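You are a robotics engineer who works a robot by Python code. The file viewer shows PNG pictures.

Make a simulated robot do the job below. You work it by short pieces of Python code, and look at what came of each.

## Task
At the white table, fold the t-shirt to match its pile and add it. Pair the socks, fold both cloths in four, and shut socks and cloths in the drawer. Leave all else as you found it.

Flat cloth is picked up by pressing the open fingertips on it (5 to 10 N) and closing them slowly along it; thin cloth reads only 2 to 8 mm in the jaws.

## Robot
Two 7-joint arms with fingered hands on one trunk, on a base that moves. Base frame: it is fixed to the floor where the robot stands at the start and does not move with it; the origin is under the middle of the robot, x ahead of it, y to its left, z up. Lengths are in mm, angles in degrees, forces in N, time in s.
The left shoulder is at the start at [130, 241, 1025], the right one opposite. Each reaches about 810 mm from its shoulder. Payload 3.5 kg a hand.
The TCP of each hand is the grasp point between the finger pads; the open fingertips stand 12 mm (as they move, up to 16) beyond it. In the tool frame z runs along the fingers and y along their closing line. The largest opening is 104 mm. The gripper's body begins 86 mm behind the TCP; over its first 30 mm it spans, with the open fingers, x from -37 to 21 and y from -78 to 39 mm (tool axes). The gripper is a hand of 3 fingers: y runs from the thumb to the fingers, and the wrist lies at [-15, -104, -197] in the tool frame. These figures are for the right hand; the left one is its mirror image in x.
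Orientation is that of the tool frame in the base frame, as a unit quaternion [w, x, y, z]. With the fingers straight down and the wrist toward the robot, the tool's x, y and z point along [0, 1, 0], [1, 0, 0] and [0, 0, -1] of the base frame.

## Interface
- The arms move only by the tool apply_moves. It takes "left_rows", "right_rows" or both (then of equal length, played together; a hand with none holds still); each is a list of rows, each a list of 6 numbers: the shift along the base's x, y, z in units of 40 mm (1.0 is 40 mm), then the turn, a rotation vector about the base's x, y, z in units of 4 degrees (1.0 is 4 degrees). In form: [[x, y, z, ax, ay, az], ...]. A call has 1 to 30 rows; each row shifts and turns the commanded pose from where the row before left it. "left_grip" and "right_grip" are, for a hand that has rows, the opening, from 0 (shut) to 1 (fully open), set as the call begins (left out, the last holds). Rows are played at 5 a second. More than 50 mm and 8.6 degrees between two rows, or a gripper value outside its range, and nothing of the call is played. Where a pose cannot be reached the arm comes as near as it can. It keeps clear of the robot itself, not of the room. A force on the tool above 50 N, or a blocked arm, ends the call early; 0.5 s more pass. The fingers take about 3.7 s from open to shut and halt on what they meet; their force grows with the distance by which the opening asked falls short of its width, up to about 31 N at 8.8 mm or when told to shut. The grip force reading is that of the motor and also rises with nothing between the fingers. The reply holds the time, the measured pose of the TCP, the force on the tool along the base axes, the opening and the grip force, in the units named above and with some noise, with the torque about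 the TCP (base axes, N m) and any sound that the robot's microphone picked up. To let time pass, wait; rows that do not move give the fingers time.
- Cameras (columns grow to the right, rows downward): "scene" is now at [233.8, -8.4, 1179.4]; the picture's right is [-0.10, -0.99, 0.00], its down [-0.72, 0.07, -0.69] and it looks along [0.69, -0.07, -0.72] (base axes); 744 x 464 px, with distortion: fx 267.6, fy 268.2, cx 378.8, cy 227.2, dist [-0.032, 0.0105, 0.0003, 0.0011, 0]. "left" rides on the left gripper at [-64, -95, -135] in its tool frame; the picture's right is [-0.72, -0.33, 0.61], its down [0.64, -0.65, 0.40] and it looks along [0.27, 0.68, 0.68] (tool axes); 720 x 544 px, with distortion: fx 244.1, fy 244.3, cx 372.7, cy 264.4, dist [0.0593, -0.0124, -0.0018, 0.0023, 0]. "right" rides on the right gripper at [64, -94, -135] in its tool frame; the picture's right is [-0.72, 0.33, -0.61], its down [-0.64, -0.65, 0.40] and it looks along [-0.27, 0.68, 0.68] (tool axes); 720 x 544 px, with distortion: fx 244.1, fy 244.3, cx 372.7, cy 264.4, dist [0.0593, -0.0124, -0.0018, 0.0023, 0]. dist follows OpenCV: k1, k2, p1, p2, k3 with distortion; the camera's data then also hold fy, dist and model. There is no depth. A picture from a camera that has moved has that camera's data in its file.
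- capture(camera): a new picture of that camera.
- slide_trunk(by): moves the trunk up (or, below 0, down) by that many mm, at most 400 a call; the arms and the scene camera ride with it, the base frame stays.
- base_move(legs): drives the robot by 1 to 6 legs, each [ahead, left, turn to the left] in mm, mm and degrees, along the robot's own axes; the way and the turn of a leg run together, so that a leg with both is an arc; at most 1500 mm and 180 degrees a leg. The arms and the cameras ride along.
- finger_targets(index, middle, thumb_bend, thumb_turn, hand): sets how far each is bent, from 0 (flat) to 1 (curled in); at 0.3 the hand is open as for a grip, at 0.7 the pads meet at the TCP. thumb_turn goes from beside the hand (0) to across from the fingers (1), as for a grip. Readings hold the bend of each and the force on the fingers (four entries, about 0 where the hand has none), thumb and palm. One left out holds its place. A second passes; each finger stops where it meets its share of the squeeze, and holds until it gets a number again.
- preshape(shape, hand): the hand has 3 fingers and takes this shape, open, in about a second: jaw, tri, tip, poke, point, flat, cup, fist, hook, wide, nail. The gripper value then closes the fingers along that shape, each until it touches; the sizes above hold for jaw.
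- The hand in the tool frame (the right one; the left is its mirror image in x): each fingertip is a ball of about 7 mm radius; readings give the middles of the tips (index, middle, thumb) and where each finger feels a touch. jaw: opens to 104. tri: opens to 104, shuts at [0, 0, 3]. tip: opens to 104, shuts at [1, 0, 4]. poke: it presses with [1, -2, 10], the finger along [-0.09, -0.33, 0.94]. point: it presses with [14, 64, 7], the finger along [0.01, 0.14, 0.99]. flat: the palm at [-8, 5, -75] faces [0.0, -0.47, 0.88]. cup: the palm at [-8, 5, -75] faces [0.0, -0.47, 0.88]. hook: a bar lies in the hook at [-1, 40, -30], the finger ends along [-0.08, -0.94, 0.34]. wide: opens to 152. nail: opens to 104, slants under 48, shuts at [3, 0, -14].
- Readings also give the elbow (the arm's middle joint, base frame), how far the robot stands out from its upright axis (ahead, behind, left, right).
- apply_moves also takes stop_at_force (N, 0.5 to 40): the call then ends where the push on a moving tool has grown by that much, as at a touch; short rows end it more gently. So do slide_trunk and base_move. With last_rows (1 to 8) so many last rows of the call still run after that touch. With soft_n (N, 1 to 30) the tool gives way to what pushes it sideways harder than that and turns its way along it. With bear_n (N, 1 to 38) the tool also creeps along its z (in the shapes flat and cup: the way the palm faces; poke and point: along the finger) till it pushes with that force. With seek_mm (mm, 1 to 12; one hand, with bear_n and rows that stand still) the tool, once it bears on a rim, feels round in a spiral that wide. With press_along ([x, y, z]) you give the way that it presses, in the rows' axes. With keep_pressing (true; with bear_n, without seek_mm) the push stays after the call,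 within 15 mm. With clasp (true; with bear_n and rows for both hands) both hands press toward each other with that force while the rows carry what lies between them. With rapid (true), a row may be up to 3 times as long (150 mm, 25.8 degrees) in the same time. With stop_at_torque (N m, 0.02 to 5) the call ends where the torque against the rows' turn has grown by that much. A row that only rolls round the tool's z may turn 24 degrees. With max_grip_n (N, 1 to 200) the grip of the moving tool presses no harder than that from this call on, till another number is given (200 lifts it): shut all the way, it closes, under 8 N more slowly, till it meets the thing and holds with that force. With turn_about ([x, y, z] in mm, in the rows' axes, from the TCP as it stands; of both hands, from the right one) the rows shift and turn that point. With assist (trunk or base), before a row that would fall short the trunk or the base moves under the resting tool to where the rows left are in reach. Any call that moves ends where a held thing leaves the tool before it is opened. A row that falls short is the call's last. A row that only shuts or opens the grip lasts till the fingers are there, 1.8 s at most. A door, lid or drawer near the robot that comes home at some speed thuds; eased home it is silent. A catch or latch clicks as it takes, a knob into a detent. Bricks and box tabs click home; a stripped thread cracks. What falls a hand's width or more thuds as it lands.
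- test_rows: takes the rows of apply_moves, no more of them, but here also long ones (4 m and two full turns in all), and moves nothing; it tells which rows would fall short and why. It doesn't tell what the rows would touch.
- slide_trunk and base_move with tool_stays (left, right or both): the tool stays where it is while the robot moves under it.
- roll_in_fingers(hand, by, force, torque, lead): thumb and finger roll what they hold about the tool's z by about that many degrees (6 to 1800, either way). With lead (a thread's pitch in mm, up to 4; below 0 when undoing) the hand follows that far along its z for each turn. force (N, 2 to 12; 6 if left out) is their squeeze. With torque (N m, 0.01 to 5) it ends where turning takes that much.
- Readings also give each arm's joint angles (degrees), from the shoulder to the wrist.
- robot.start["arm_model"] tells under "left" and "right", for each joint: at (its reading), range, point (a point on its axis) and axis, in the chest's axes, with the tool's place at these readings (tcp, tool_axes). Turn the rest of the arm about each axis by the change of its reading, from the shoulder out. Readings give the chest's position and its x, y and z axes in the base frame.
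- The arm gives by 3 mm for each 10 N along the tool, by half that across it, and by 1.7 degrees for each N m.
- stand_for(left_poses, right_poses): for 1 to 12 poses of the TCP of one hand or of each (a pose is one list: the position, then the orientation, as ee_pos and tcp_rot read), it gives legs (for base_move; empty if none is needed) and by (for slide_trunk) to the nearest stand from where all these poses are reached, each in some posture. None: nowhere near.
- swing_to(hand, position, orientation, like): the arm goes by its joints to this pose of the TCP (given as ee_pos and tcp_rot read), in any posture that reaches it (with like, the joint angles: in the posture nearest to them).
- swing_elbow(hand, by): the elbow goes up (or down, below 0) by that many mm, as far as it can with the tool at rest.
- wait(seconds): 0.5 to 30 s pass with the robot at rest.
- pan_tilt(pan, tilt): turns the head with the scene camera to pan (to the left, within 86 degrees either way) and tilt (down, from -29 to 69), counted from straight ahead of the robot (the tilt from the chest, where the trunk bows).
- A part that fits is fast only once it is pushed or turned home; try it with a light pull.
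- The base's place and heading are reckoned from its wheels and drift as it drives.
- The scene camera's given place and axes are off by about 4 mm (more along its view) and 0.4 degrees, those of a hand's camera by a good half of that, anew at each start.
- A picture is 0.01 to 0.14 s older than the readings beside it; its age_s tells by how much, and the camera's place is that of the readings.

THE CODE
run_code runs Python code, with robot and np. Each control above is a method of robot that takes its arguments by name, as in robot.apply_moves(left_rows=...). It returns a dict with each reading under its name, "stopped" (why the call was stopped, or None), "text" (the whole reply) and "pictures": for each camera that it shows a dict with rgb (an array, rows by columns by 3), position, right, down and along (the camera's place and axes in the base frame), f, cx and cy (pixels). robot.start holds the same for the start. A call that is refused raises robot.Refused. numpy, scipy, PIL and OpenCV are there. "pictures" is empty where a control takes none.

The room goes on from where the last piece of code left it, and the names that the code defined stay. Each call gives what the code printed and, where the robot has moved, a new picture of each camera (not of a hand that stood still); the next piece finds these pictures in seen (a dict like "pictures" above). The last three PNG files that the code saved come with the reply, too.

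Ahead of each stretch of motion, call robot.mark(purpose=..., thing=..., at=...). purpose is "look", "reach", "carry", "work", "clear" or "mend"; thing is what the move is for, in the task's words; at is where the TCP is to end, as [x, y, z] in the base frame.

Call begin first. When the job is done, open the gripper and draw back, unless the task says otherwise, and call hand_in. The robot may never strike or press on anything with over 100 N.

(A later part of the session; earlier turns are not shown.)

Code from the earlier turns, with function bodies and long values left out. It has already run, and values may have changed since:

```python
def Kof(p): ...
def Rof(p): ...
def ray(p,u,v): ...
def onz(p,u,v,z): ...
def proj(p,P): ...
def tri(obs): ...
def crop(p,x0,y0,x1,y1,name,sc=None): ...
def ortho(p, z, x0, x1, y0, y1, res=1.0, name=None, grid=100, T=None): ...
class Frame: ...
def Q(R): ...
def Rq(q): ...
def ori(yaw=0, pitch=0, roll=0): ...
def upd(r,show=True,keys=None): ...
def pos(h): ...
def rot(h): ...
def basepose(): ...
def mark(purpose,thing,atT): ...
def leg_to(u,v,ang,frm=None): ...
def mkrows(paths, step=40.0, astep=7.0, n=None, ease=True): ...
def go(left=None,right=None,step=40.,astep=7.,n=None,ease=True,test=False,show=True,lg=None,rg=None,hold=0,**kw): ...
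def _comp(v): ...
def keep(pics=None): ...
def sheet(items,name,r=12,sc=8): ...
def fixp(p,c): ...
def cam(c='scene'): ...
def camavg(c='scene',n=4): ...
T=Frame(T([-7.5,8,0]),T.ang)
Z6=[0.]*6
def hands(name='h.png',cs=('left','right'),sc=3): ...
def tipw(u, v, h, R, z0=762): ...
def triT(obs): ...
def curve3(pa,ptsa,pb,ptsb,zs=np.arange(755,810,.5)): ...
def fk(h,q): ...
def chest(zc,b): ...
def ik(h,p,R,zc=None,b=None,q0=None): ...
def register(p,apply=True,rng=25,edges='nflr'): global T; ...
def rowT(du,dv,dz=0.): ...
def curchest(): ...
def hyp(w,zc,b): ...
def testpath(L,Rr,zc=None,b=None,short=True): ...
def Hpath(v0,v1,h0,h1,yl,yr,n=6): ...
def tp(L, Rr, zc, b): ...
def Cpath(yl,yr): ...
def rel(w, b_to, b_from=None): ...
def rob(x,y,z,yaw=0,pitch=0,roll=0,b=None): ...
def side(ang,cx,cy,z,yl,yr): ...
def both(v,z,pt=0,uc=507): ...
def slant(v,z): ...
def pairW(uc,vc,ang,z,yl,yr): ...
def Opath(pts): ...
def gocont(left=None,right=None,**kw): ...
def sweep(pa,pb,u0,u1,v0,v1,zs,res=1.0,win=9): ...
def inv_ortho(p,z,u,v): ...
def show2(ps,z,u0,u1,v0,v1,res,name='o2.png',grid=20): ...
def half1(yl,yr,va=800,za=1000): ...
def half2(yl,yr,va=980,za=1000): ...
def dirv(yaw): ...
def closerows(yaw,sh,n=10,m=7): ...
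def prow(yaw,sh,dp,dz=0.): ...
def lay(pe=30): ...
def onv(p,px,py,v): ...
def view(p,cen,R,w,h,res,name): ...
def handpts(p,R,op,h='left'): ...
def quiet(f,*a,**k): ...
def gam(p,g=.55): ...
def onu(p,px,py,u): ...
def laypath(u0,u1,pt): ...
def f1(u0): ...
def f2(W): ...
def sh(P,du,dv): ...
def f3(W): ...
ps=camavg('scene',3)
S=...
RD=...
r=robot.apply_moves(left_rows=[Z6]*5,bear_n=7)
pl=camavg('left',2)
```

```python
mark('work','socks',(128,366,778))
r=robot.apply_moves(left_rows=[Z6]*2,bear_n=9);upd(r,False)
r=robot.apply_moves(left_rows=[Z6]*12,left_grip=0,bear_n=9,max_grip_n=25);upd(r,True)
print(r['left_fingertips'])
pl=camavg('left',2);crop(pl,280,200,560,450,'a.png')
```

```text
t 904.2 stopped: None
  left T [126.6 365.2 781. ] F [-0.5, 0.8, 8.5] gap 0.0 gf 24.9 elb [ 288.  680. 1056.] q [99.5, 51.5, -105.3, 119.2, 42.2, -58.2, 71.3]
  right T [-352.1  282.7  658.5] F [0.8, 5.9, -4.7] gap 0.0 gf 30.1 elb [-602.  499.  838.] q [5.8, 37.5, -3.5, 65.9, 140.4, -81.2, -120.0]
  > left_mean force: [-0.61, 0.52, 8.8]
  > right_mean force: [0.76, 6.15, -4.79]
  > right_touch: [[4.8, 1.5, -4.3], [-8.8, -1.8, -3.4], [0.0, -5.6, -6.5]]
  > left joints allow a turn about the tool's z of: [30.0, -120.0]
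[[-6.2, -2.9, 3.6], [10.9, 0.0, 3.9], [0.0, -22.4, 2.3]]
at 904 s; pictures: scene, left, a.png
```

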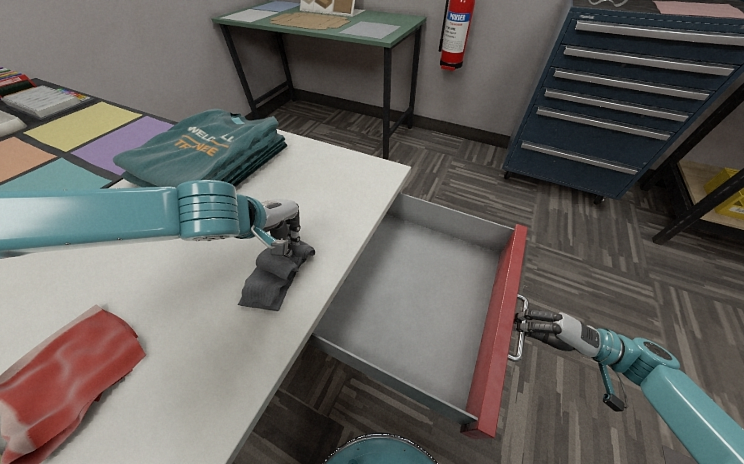

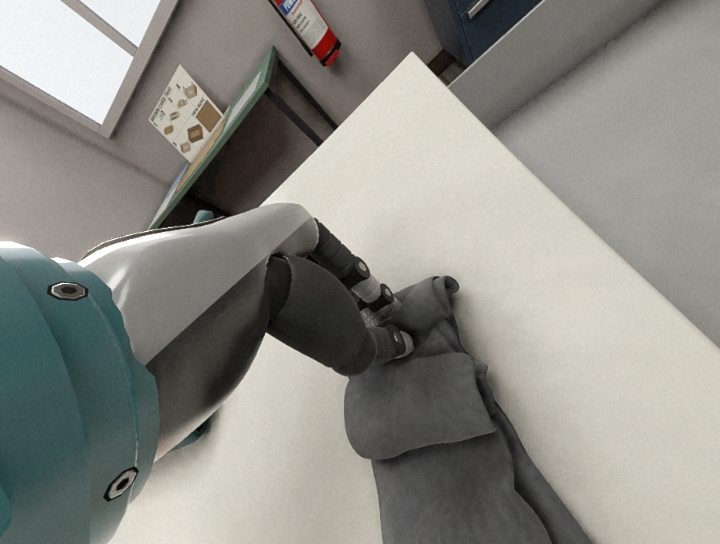

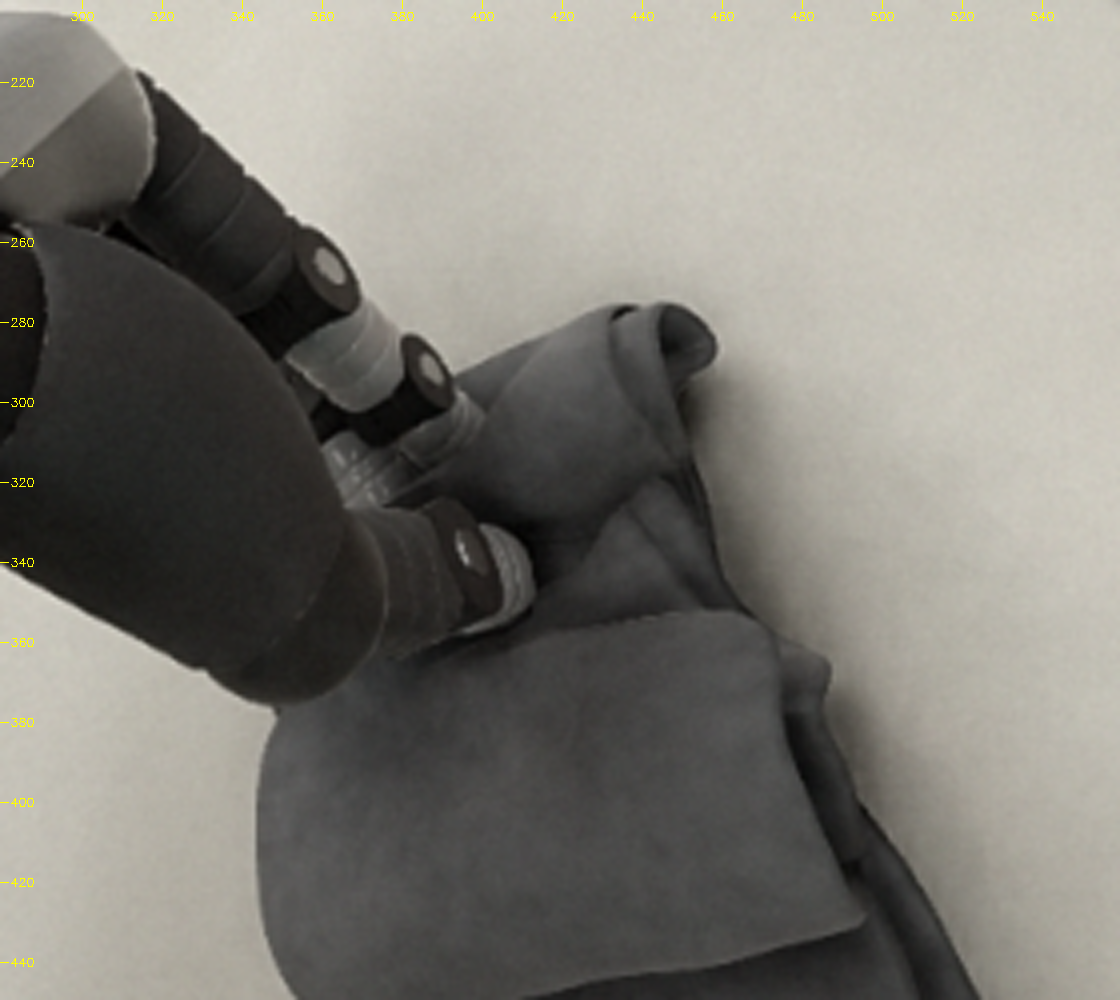

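```python
mark('carry','socks',(-60,255,650))
r=go(left=[((126,370,840),ori(-79)),((115,395,925),ori(-84))],step=16)
print(r['left_fingertips'])
ps=camavg('scene',3);crop(ps,200,140,380,320,'b.png')
```

```text
t 907.0 stopped: None
  left T [116.  396.1 920.7] F [0.0, -0.2, -1.1] gap 0.0 gf 24.4 elb [ 297.  720. 1116.] q [116.7, 59.1, -96.1, 129.5, 67.5, -67.1, 57.2]
  right T [-352.2  282.6  658.5] F [-0.6, 6.6, -4.2] gap 0.0 gf 29.8 elb [-602.  499.  838.] q [5.7, 37.5, -3.5, 66.0, 140.4, -81.1, -119.9]
  > right_touch: [[4.7, 0.9, -4.2], [-8.8, -0.6, -2.6], [1.1, -6.7, -6.2]]
  > left joints allow a turn about the tool's z of: [210.0, -150.0]
[[-5.5, -1.0, 3.1], [11.3, 0.8, 3.5], [0.0, -22.4, 2.3]]
at 907 s; pictures: scene, left, b.png
```

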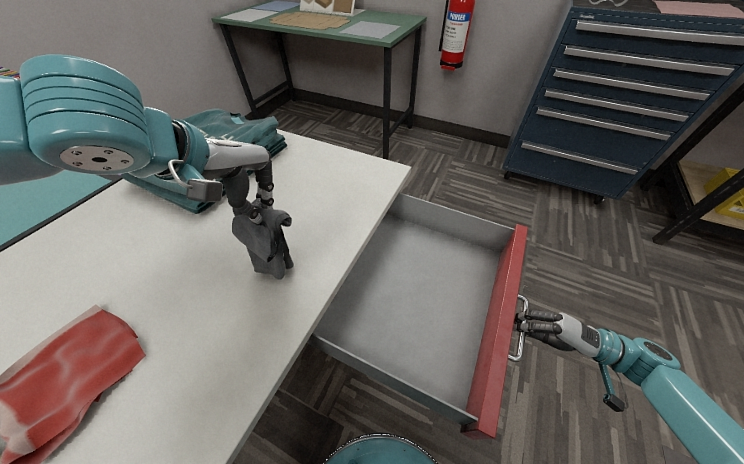

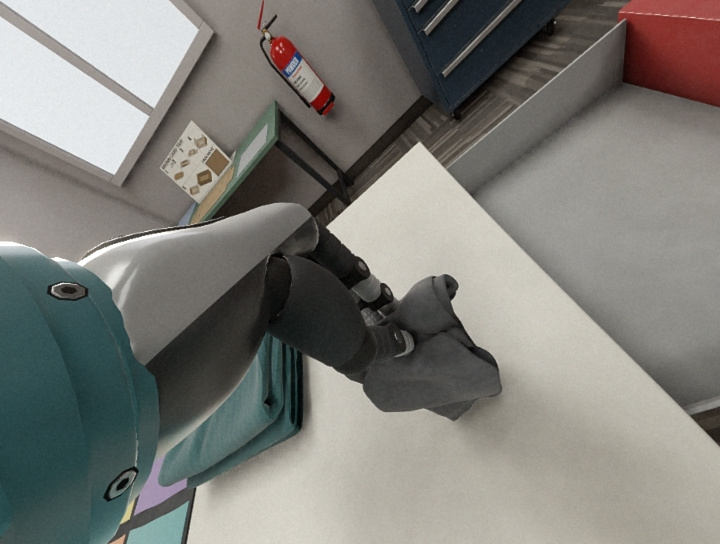

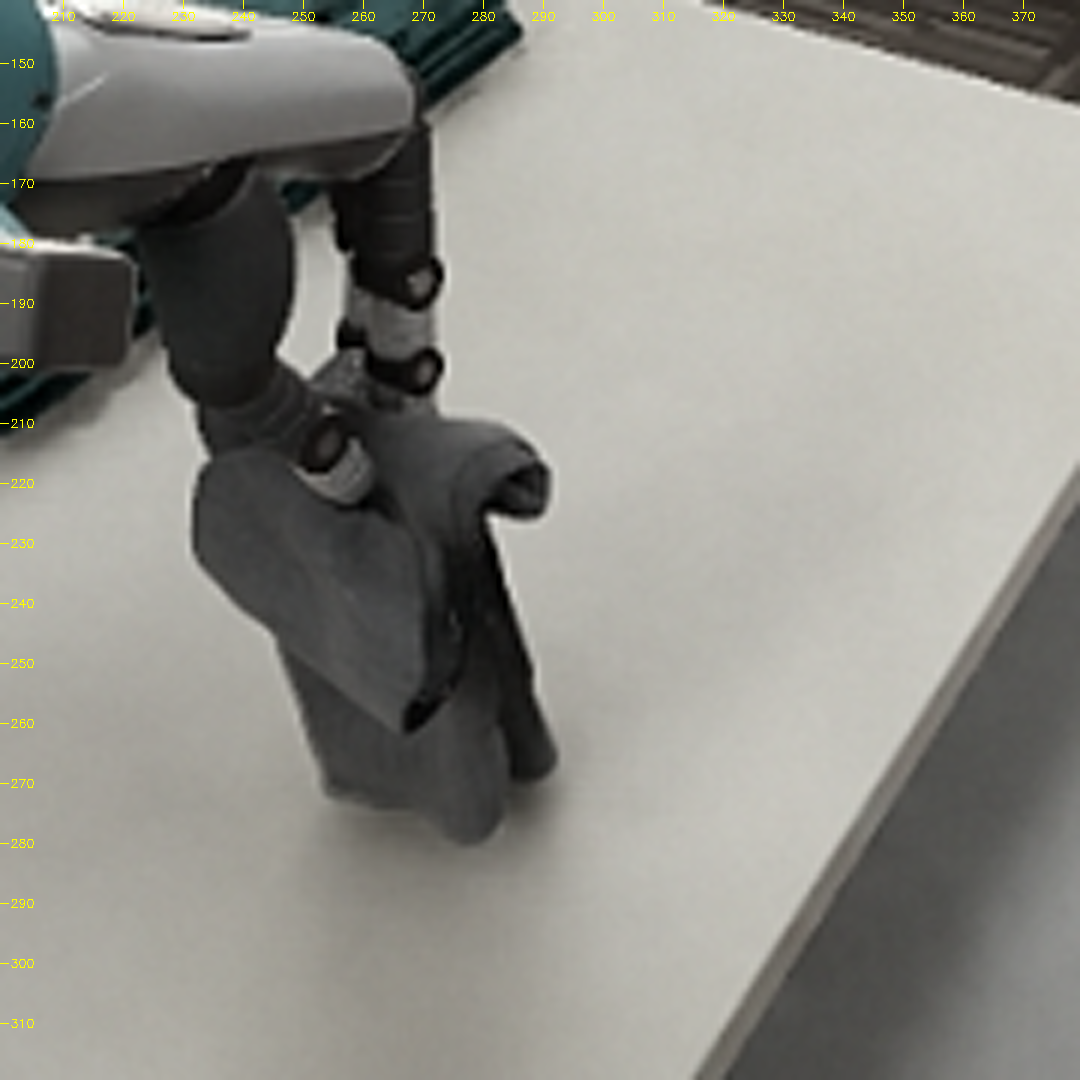

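```python
L=[((70,405,938),ori(-88)),((-62,415,930),ori(-90)),((-64,418,810),ori(-90))]
L2=[((-64,400,780),ori(-90)),((-63,355,760),ori(-90)),((-62,300,720),ori(-90)),((-60,262,678),ori(-90)),((-60,245,652),ori(-90))]
t=go(left=L+L2,test=True)
if 'every row is in reach' in t['text']:
    r=go(left=L+L2,step=20)
    print(r['left_fingertips'])
    ps=camavg('scene',3);crop(ps,290,190,490,390,'b.png')
```

```text
TEST 17 every row is in reach
left fingertips at the last pose, as now bent (base frame): [[500.0, -280.0, 650.0], [517.0, -277.0, 649.0], [499.0, -257.0, 650.0]]
t 916.9 stopped: None
  left T [-60.2 245.1 651.8] F [-0.1, 0.8, 0.4] gap 0.0 gf 24.9 elb [131. 519. 986.] q [88.2, 6.6, -114.4, 78.2, 36.4, -45.8, 78.8]
  right T [-352.3  282.1  658.7] F [0.6, 5.8, -4.1] gap 0.0 gf 30.2 elb [-602.  499.  839.] q [5.8, 37.5, -3.5, 66.0, 140.4, -81.1, -120.0]
  > right_touch: [[5.0, 0.7, -4.7], -, [0.1, -5.6, -5.5]]
  > left joints allow a turn about the tool's z of: [30.0, -80.0]
[[-5.5, -1.0, 3.1], [11.3, 0.8, 3.5], [-1.6, -22.8, 4.1]]
at 917 s; pictures: scene, left, b.png
```

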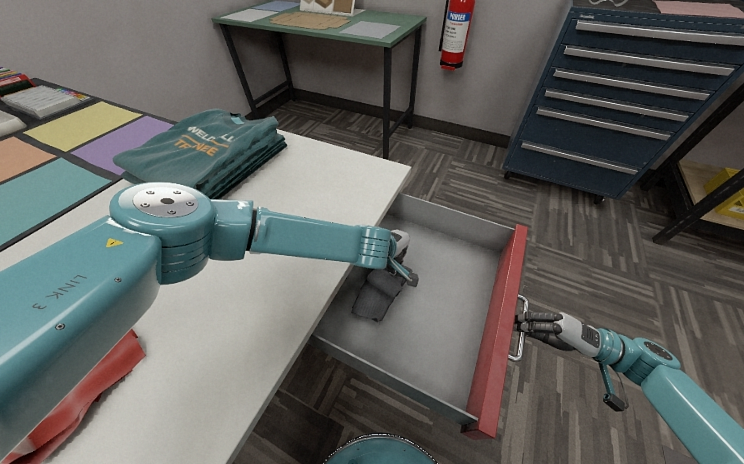

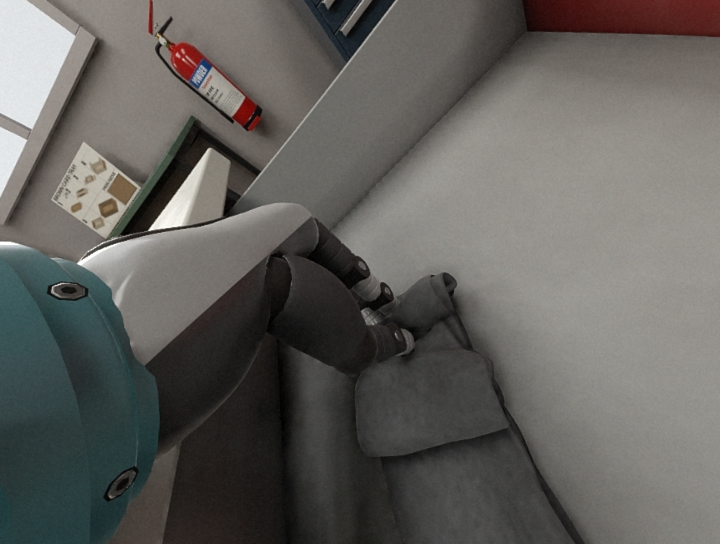

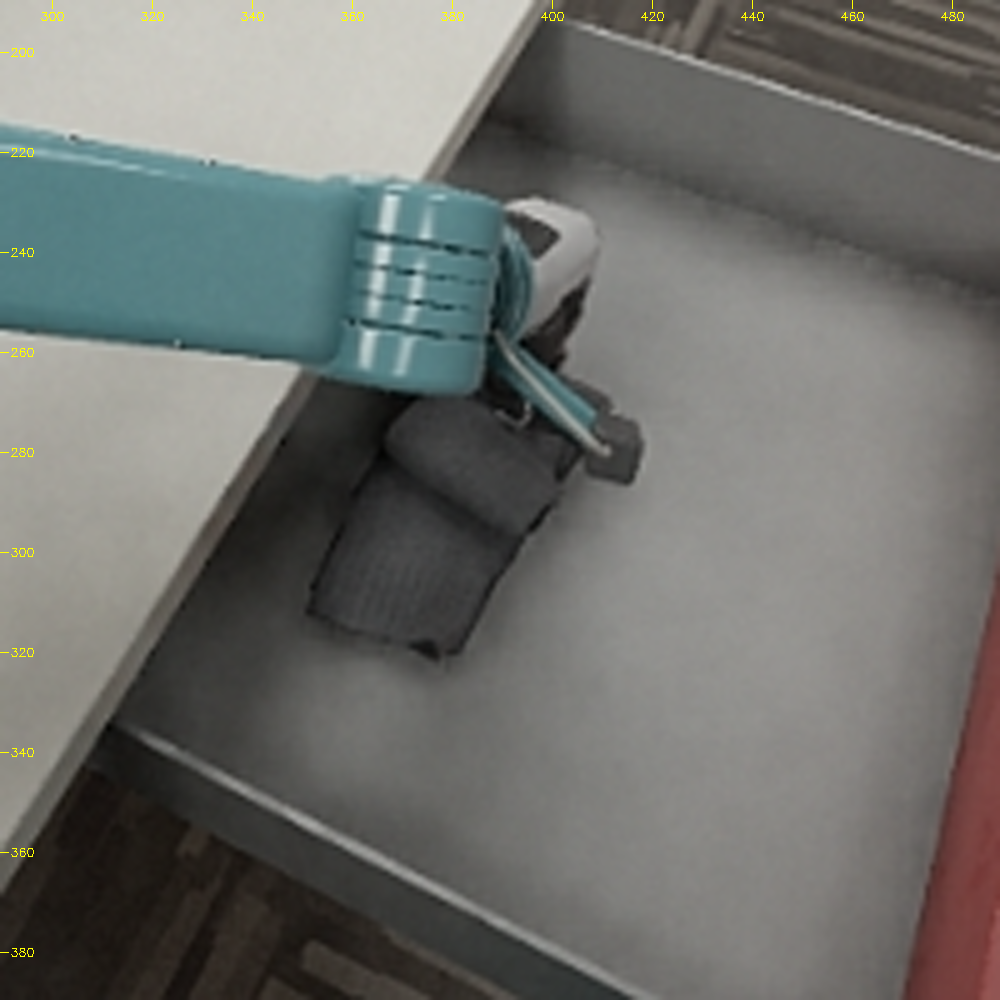

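```python
mark('clear','socks',(-62,260,830))
r=robot.apply_moves(left_rows=[rowT(0,-2)]*5,left_grip=0.45);upd(r,False)
r=gocont(left=[((-64,238,700),ori(-90)),((-66,262,830),ori(-90))],step=24)
ps=camavg('scene',3);crop(ps,290,190,490,390,'b.png')
for mid in ([((180,330,880),ori(-80)),((360,540,900),ori(-70)),((380,720,870),ori(-80))],):
  for P_ in ((298,770),(326,835)):
    t=go(left=mid+[((*P_,830),ori(-90)),((*P_,773),ori(-90)),((*P_,950),ori(-90))],test=True)
```

```text
t 920.8 stopped: None
  left T [-65.4 261.5 830.5] F [-0.5, 0.2, -0.8] gap 46.8 gf 0.0 elb [ 169.  523. 1100.] q [109.5, 13.7, -105.8, 100.6, 55.2, -60.6, 75.5]
  right T [-352.3  282.   658.5] F [-0.9, 4.9, -4.3] gap 0.0 gf 29.9 elb [-602.  500.  838.] q [5.7, 37.6, -3.4, 66.1, 140.5, -81.1, -119.9]
  > right_touch: [[5.2, 0.4, -4.2], -, [-0.2, -6.1, -5.4]]
  > left joints allow a turn about the tool's z of: [120.0, -110.0]
TEST 41 every row is in reach
left fingertips at the last pose, as now bent (base frame): [[695.0, 298.0, 946.0], [711.0, 302.0, 946.0], [682.0, 359.0, 947.0]]
TEST 42 every row is in reach
left fingertips at the last pose, as now bent (base frame): [[702.0, 368.0, 946.0], [719.0, 372.0, 946.0], [689.0, 429.0, 947.0]]
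at 921 s; pictures: scene, left, b.png
```

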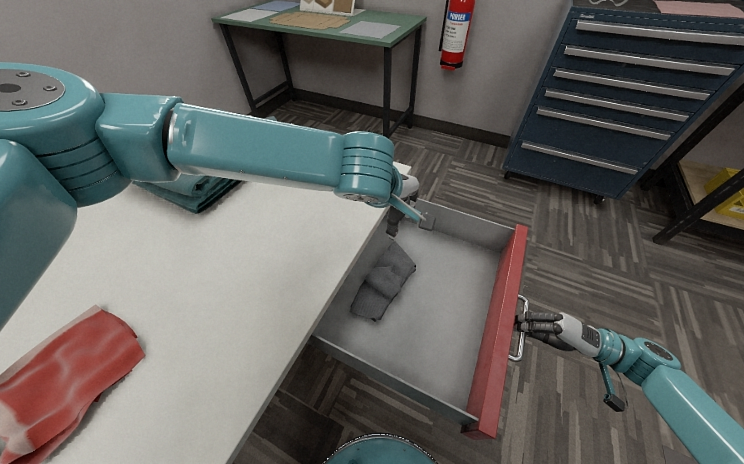

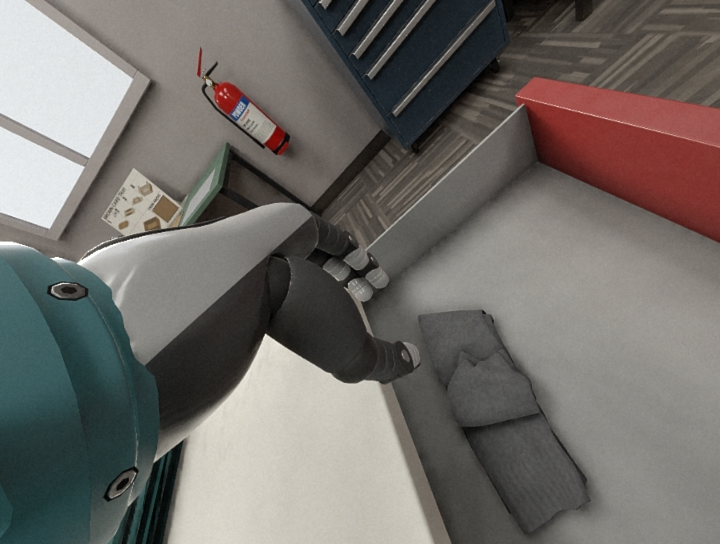

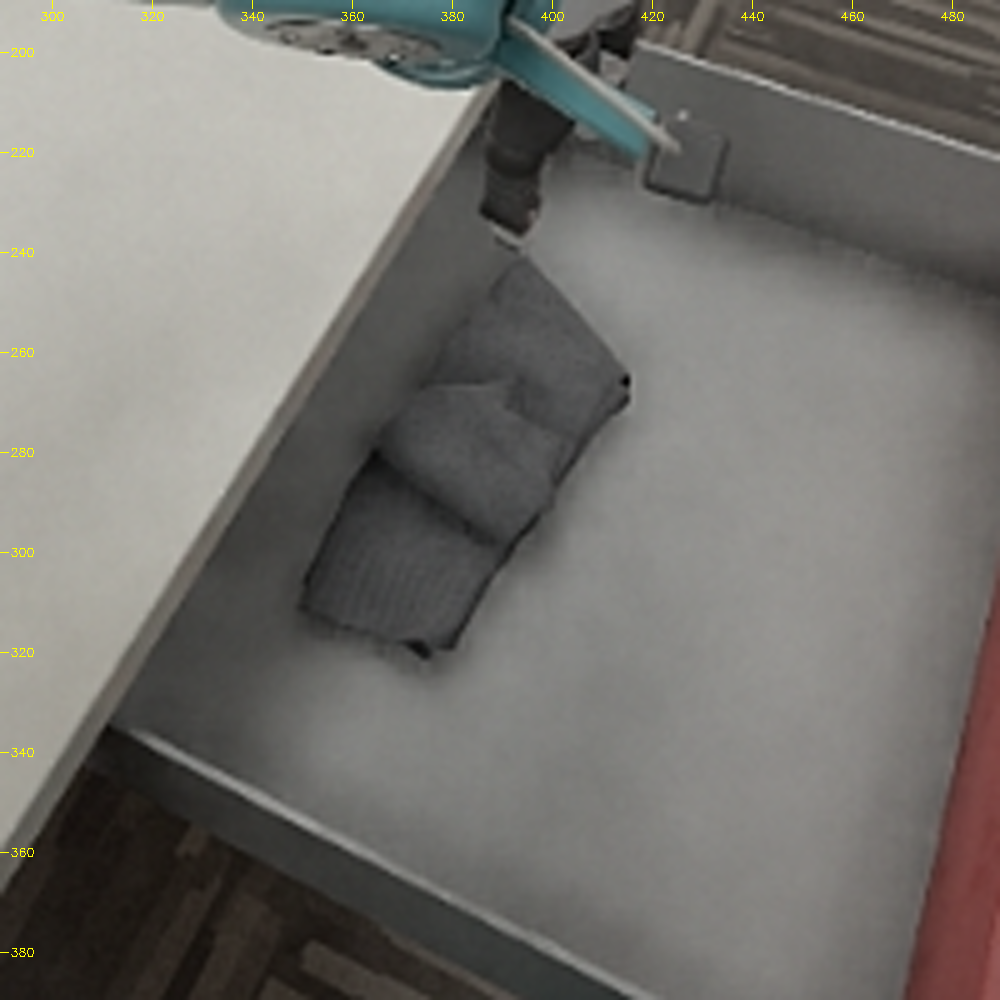

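```python
A=[((140,370,875),ori(-85)),((300,560,875),ori(-80)),((303,765,835),ori(-90))]
B=[((303,768,773),ori(-90)),((305,735,950),ori(-88)),((300,540,950),ori(-80)),((130,350,950),ori(-85)),((-200,150,900),ori(-90)),((-203,112,790),ori(-90,10)),((-203,200,755),ori(-90,15)),((-203,275,645),ori(-90,15))]
t=go(left=A+B,test=True)
if 'every row is in reach' in t['text']:
    mark('reach','red cloth',(303,768,775))
    r=go(left=A,step=36,lg=0.45)
    ps=camavg('scene',2);pl=camavg('left',3)
    show2([pl],772,180,440,600,920,0.35,'a.png',grid=20)
```

```text
TEST 64 left hand would fall short: row 19 (row 19: joint 2 at its end (1 is at the shoulder); short by 34.0 mm and 3.0 degrees; another posture of the arm reaches the last pose; with assist the robot looks for a place from which the rows are in reach)
left fingertips at the last pose, as now bent (base frame): [[364.0, -324.0, 649.0], [380.0, -319.0, 650.0], [351.0, -264.0, 634.0]]
at 921 s; pictures: scene
```

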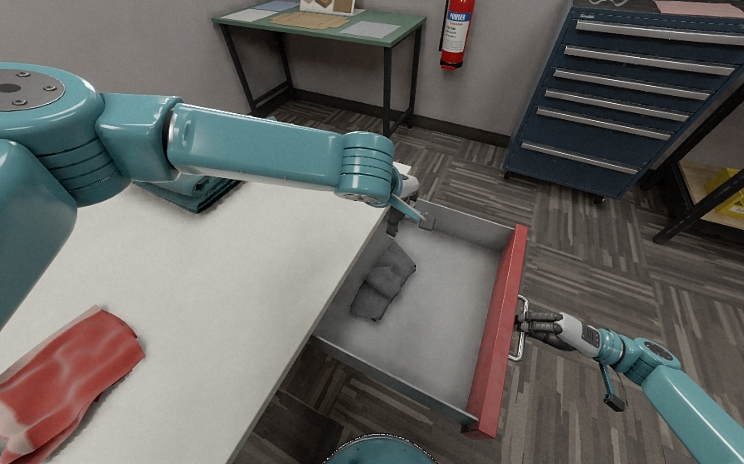

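```python
for u,v0,yw,pt in ((-200,120,-90,20),(-200,120,-100,15),(-200,135,-90,15),(-200,112,-90,28),(-200,120,-105,20)):
    B2=[((-190,190,900),ori(yw,pt-8)),((u,v0,800),ori(yw,pt)),((u,v0+45,780),ori(yw,pt)),((u,v0+100,740),ori(yw,pt)),((u,v0+160,650),ori(yw,15))]
    print(u,v0,yw,pt,end=' ');t=go(left=B2,test=True,step=25)
```

```text
-200 120 -90 20 TEST 25 every row is in reach
left fingertips at the last pose, as now bent (base frame): [[365.0, -318.0, 654.0], [381.0, -314.0, 654.0], [353.0, -259.0, 639.0]]
-200 120 -100 15 TEST 25 every row is in reach
left fingertips at the last pose, as now bent (base frame): [[360.0, -318.0, 654.0], [377.0, -317.0, 654.0], [358.0, -258.0, 639.0]]
-200 135 -90 15 TEST 24 every row is in reach
left fingertips at the last pose, as now bent (base frame): [[360.0, -303.0, 654.0], [377.0, -299.0, 655.0], [348.0, -244.0, 639.0]]
-200 112 -90 28 TEST 25 every row is in reach
left fingertips at the last pose, as now bent (base frame): [[367.0, -326.0, 654.0], [384.0, -321.0, 654.0], [355.0, -266.0, 639.0]]
-200 120 -105 20 TEST 25 every row is in reach
left fingertips at the last pose, as now bent (base frame): [[357.0, -318.0, 654.0], [374.0, -318.0, 654.0], [361.0, -258.0, 639.0]]
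at 921 s; pictures: scene
```

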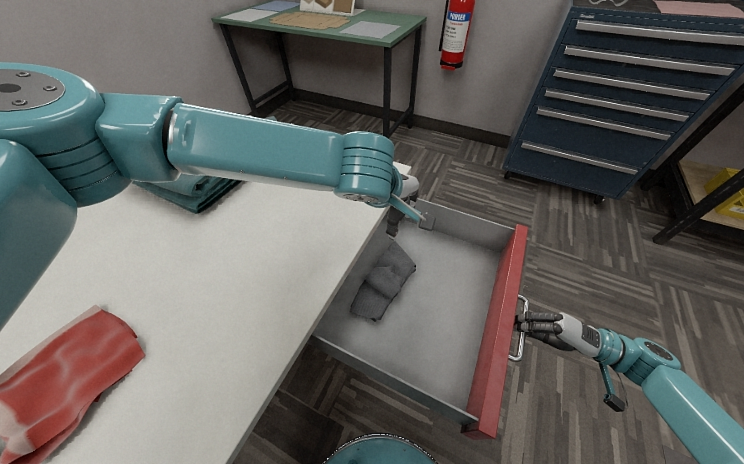

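```python
mark('reach','red cloth',(303,768,775))
r=go(left=A,step=36,lg=0.45)
ps=camavg('scene',2);pl=camavg('left',3)
show2([pl],772,180,440,600,920,0.35,'a.png',grid=20)
```

```text
t 926.0 stopped: None
  left T [302.2 764.8 834.8] F [-0.5, -0.1, -0.3] gap 46.8 gf 0.1 elb [ 104. 1049. 1001.] q [123.8, 141.7, -102.8, 121.6, 103.4, -71.2, -47.2]
  right T [-352.5  282.2  658.6] F [-1.1, 5.1, -3.8] gap 0.0 gf 29.9 elb [-602.  499.  839.] q [5.8, 37.5, -3.5, 65.9, 140.4, -81.2, -120.0]
  > right_touch: [[5.2, 1.6, -4.0], -, [0.3, -5.9, -5.5]]
  > left joints allow a turn about the tool's z of: [160.0, -50.0]
at 926 s; pictures: scene, left, a.png
```

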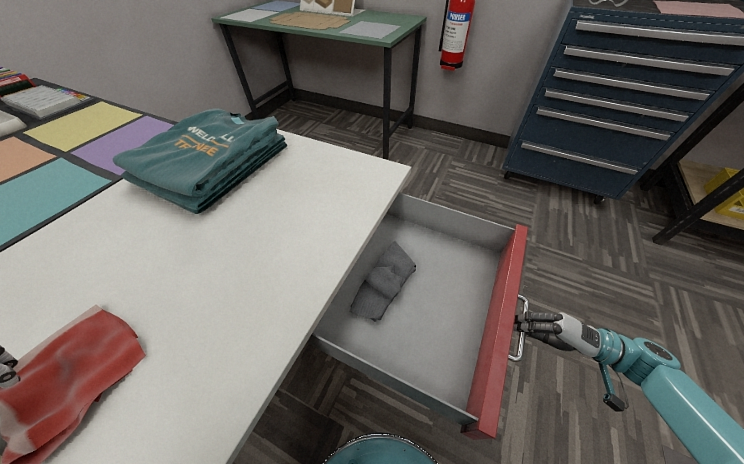

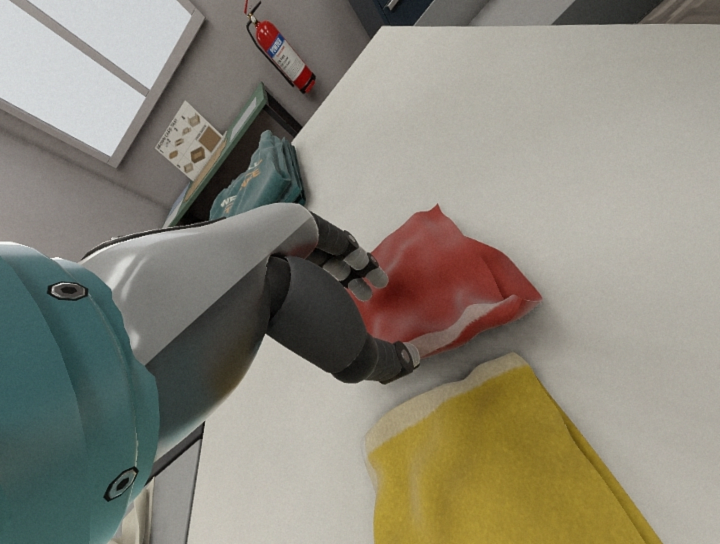

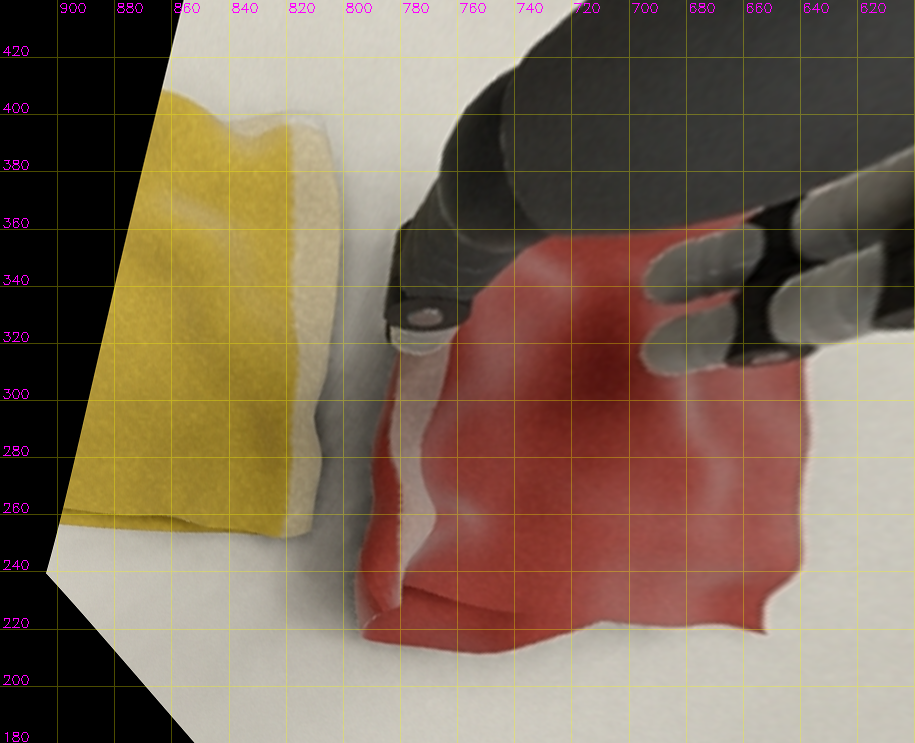

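```python
r=go(left=[((299,766,805),ori(-96)),((299,766,780),ori(-96))],lg=0.42,step=14,show=False)
r=robot.apply_moves(left_rows=[Z6]*5,bear_n=6);upd(r,True)
pl=camavg('left',2);crop(pl,280,200,560,450,'a.png')
```

```text
t 929.0 stopped: None
  left T [299.6 765.5 773. ] F [-1.8, 0.0, 6.6] gap 43.6 gf 0.0 elb [ 114. 1047. 1008.] q [121.2, 139.1, -114.9, 116.2, 104.2, -62.1, -59.7]
  right T [-352.6  282.3  658.6] F [0.0, 5.6, -3.9] gap 0.0 gf 30.4 elb [-602.  499.  839.] q [5.9, 37.4, -3.6, 65.6, 140.4, -81.3, -120.1]
  > left_mean force: [-0.89, 0.59, 2.44]
  > right_mean force: [-0.28, 5.37, -4.02]
  > right_touch: [[4.9, 0.8, -4.3], -, [-1.0, -6.5, -4.4]]
  > left joints allow a turn about the tool's z of: [160.0, -70.0]
at 929 s; pictures: scene, left, a.png
```

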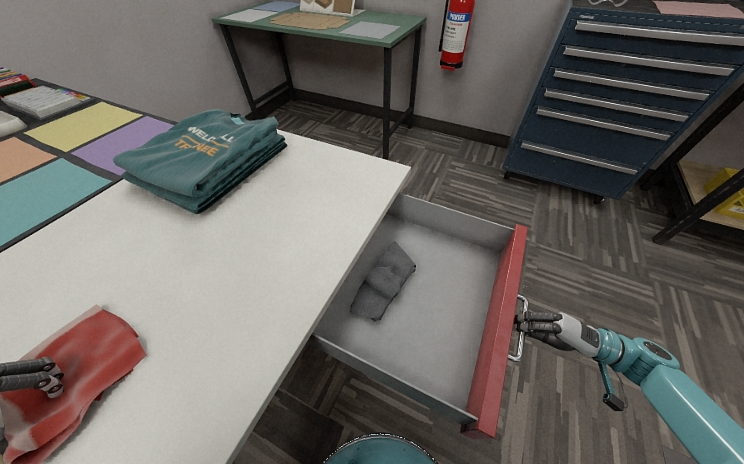

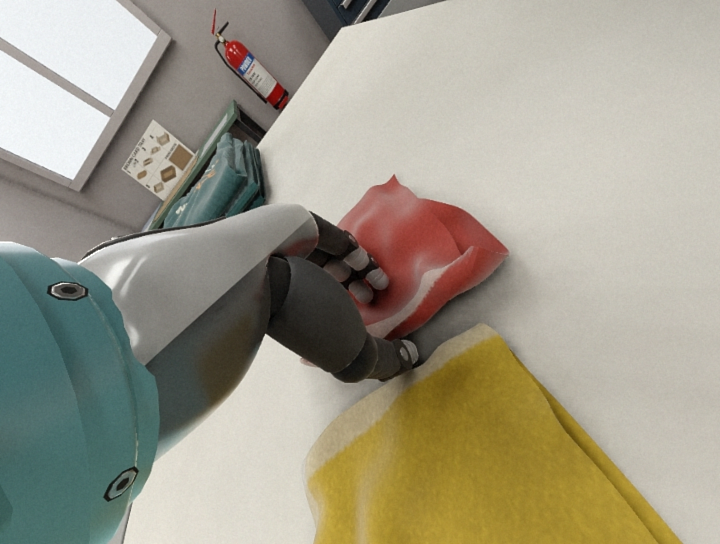

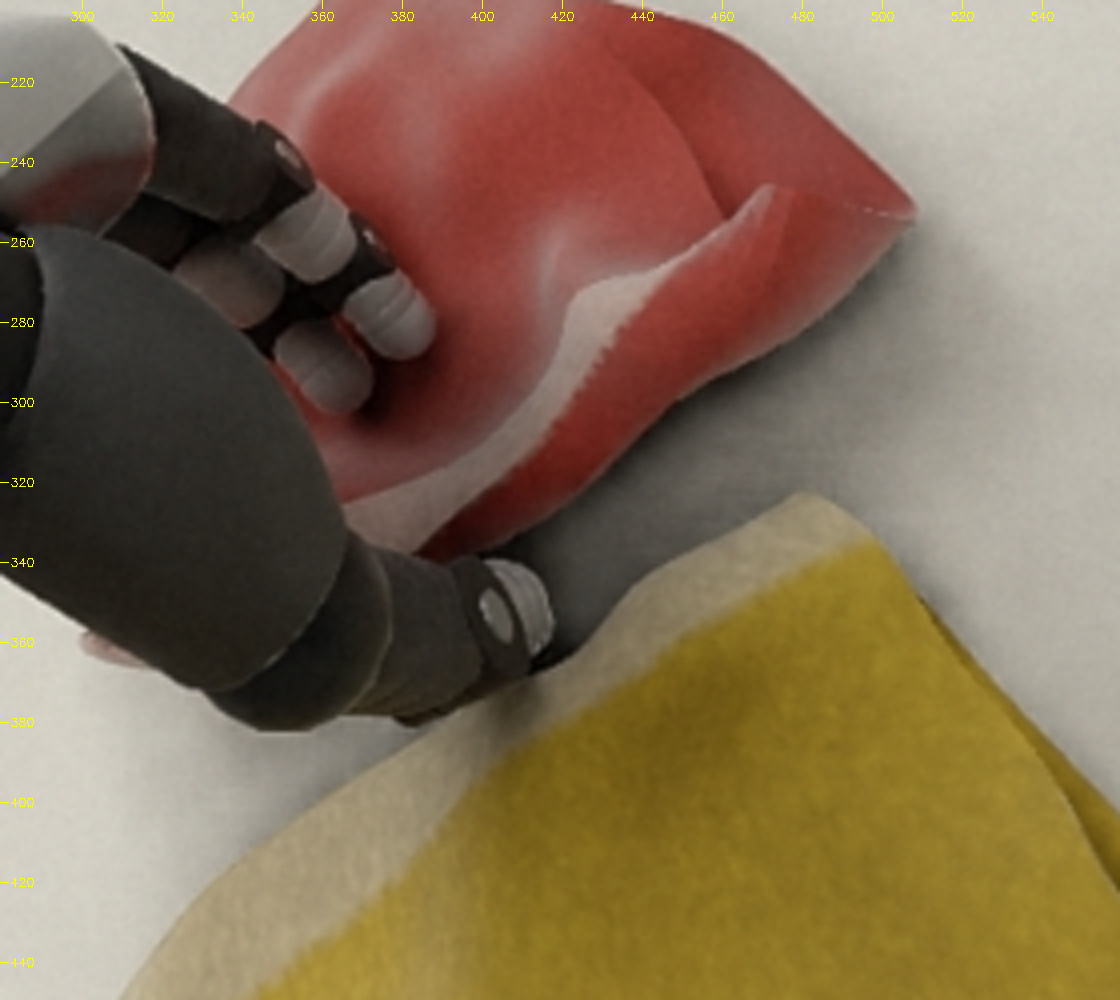

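```python
mark('work','red cloth',(299,766,773))
r=robot.apply_moves(left_rows=[Z6]*10,left_grip=0,bear_n=6,max_grip_n=22);upd(r,True)
print(r['left_fingertips'])
pl=camavg('left',2);crop(pl,280,180,560,430,'a.png')
if r['left_fingertips'][2][1]<-8:
    mark('carry','red cloth',(-200,280,648))
    r=go(left=[((299,760,830),ori(-95)),((303,715,945),ori(-90,8))],step=16)
    print(r['left_fingertips'])
    ps=camavg('scene',3);crop(ps,0,220,220,464,'b.png')
```

```text
t 931.9 stopped: None
  left T [299.6 765.4 773.9] F [-0.6, -0.1, 6.2] gap 0.0 gf 22.0 elb [ 114. 1047. 1009.] q [120.9, 139.0, -114.6, 116.5, 103.9, -62.0, -59.1]
  right T [-352.6  282.2  658.6] F [0.0, 6.1, -3.9] gap 0.0 gf 30.4 elb [-602.  499.  839.] q [5.9, 37.4, -3.6, 65.6, 140.4, -81.3, -120.1]
  > left_mean force: [-0.44, -0.03, 6.31]
  > right_mean force: [-0.12, 5.8, -3.77]
  > right_touch: [[4.4, 0.8, -3.7], -, [0.3, -6.0, -4.3]]
  > left joints allow a turn about the tool's z of: [160.0, -70.0]
[[-9.4, 4.7, 3.1], [10.0, 6.0, 4.4], [0.8, -5.2, 1.8]]
at 932 s; pictures: scene, left, a.png
```

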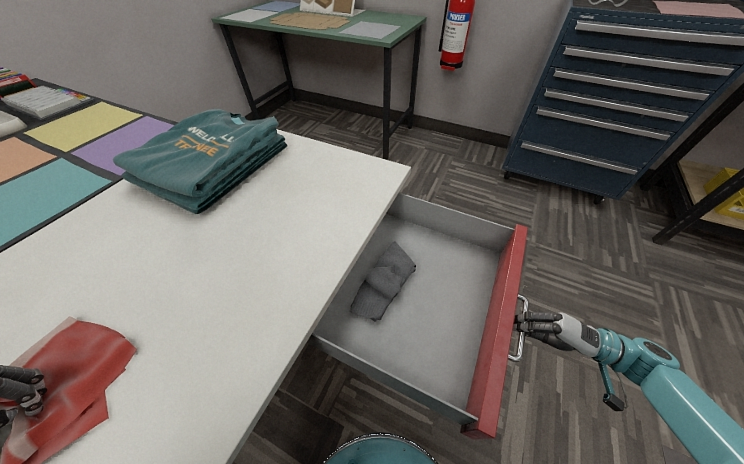

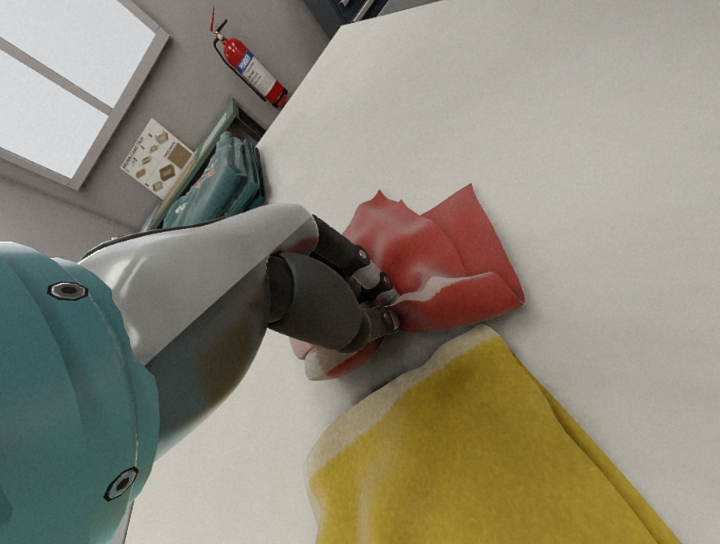

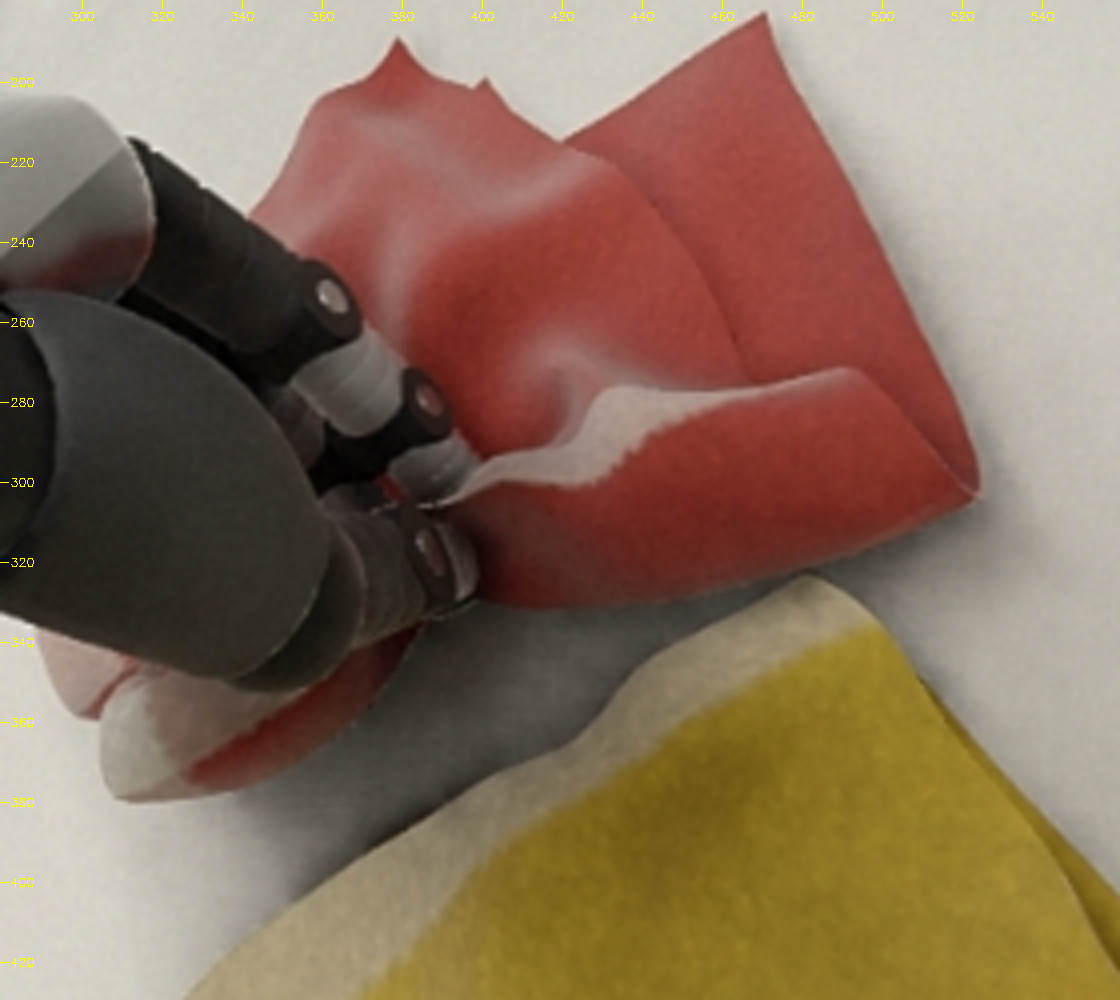

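```python
ps=camavg('scene',3)
show2([pl,ps],770,180,440,600,860,0.4,'a.png',grid=20);crop(ps,0,290,180,464,'b.png')
```

```text
at 932 s; pictures: a.png, b.png
```

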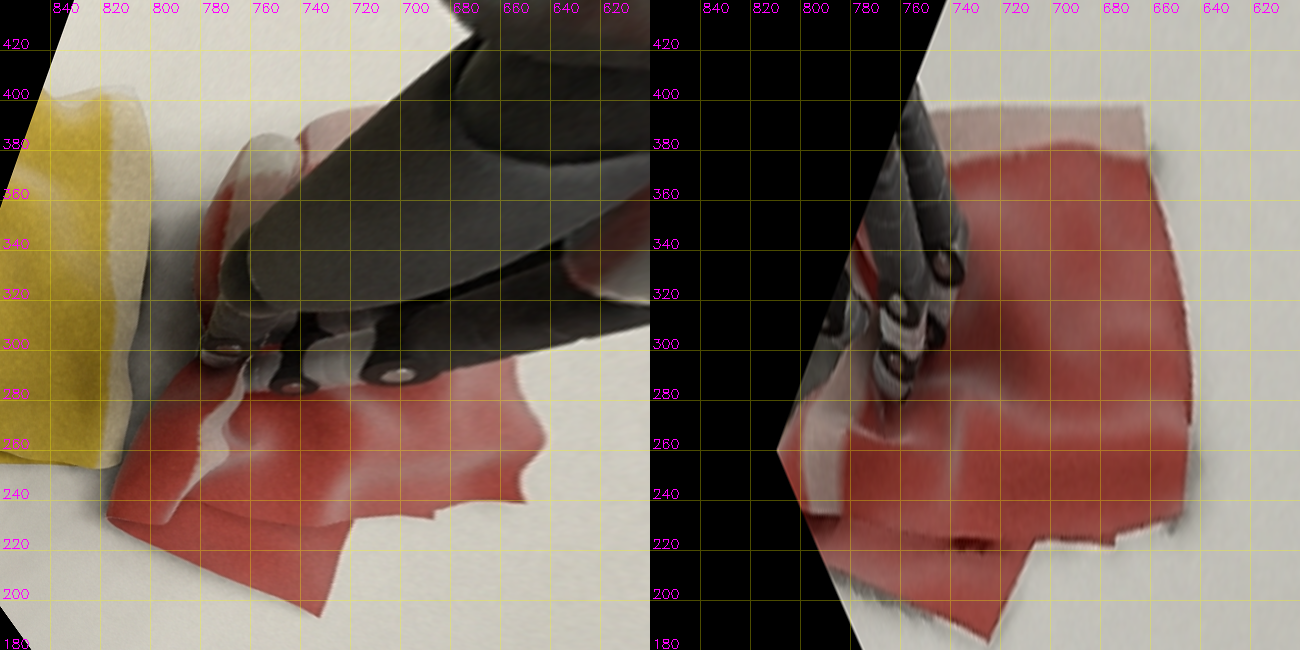

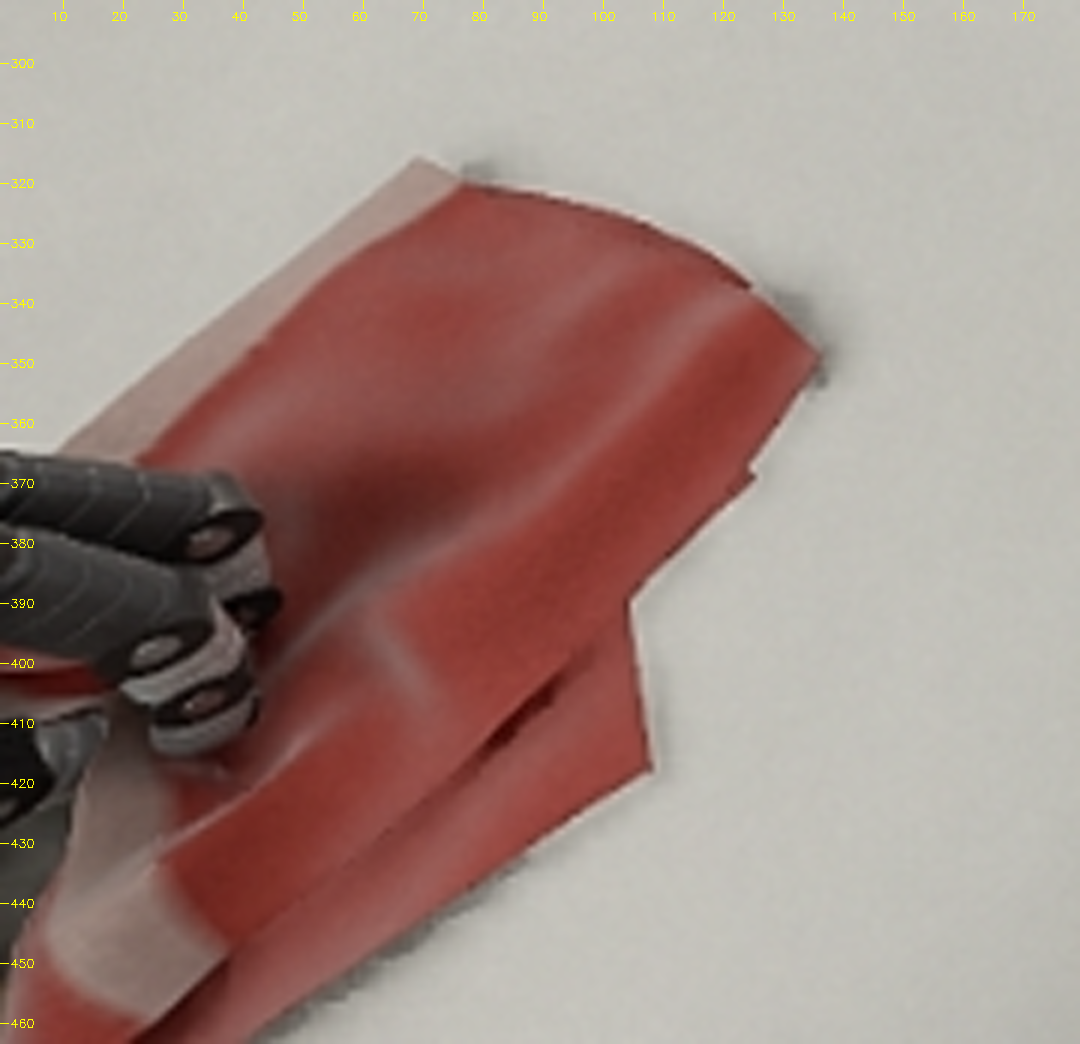

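```python
mark('carry','red cloth',(-200,280,648))
r=go(left=[((299,755,830),ori(-95)),((300,660,925),ori(-88,5)),((295,560,935),ori(-82,8))],step=18)
print(r['left_fingertips'])
ps=camavg('scene',3);pl=camavg('left',2);crop(ps,0,160,240,400,'b.png');crop(pl,280,200,560,450,'a.png')
```

```text
t 936.6 stopped: None
  left T [295.  560.5 931.6] F [-0.4, 0.6, -0.6] gap 0.0 gf 21.9 elb [ 239.  963. 1068.] q [112.6, 109.1, -88.6, 128.7, 91.5, -54.1, 3.0]
  right T [-352.6  282.5  658.5] F [-0.4, 5.2, -3.6] gap 0.0 gf 29.6 elb [-604.  500.  837.] q [5.2, 37.9, -3.1, 67.2, 140.7, -80.6, -119.6]
  > right_touch: [[4.9, 0.8, -3.7], -, [0.0, -5.9, -4.8]]
  > left joints allow a turn about the tool's z of: [190.0, -140.0]
[[-2.9, 3.1, 1.5], [10.5, 9.6, 5.9], [8.1, -1.3, 0.0]]
at 937 s; pictures: scene, left, b.png, a.png
```

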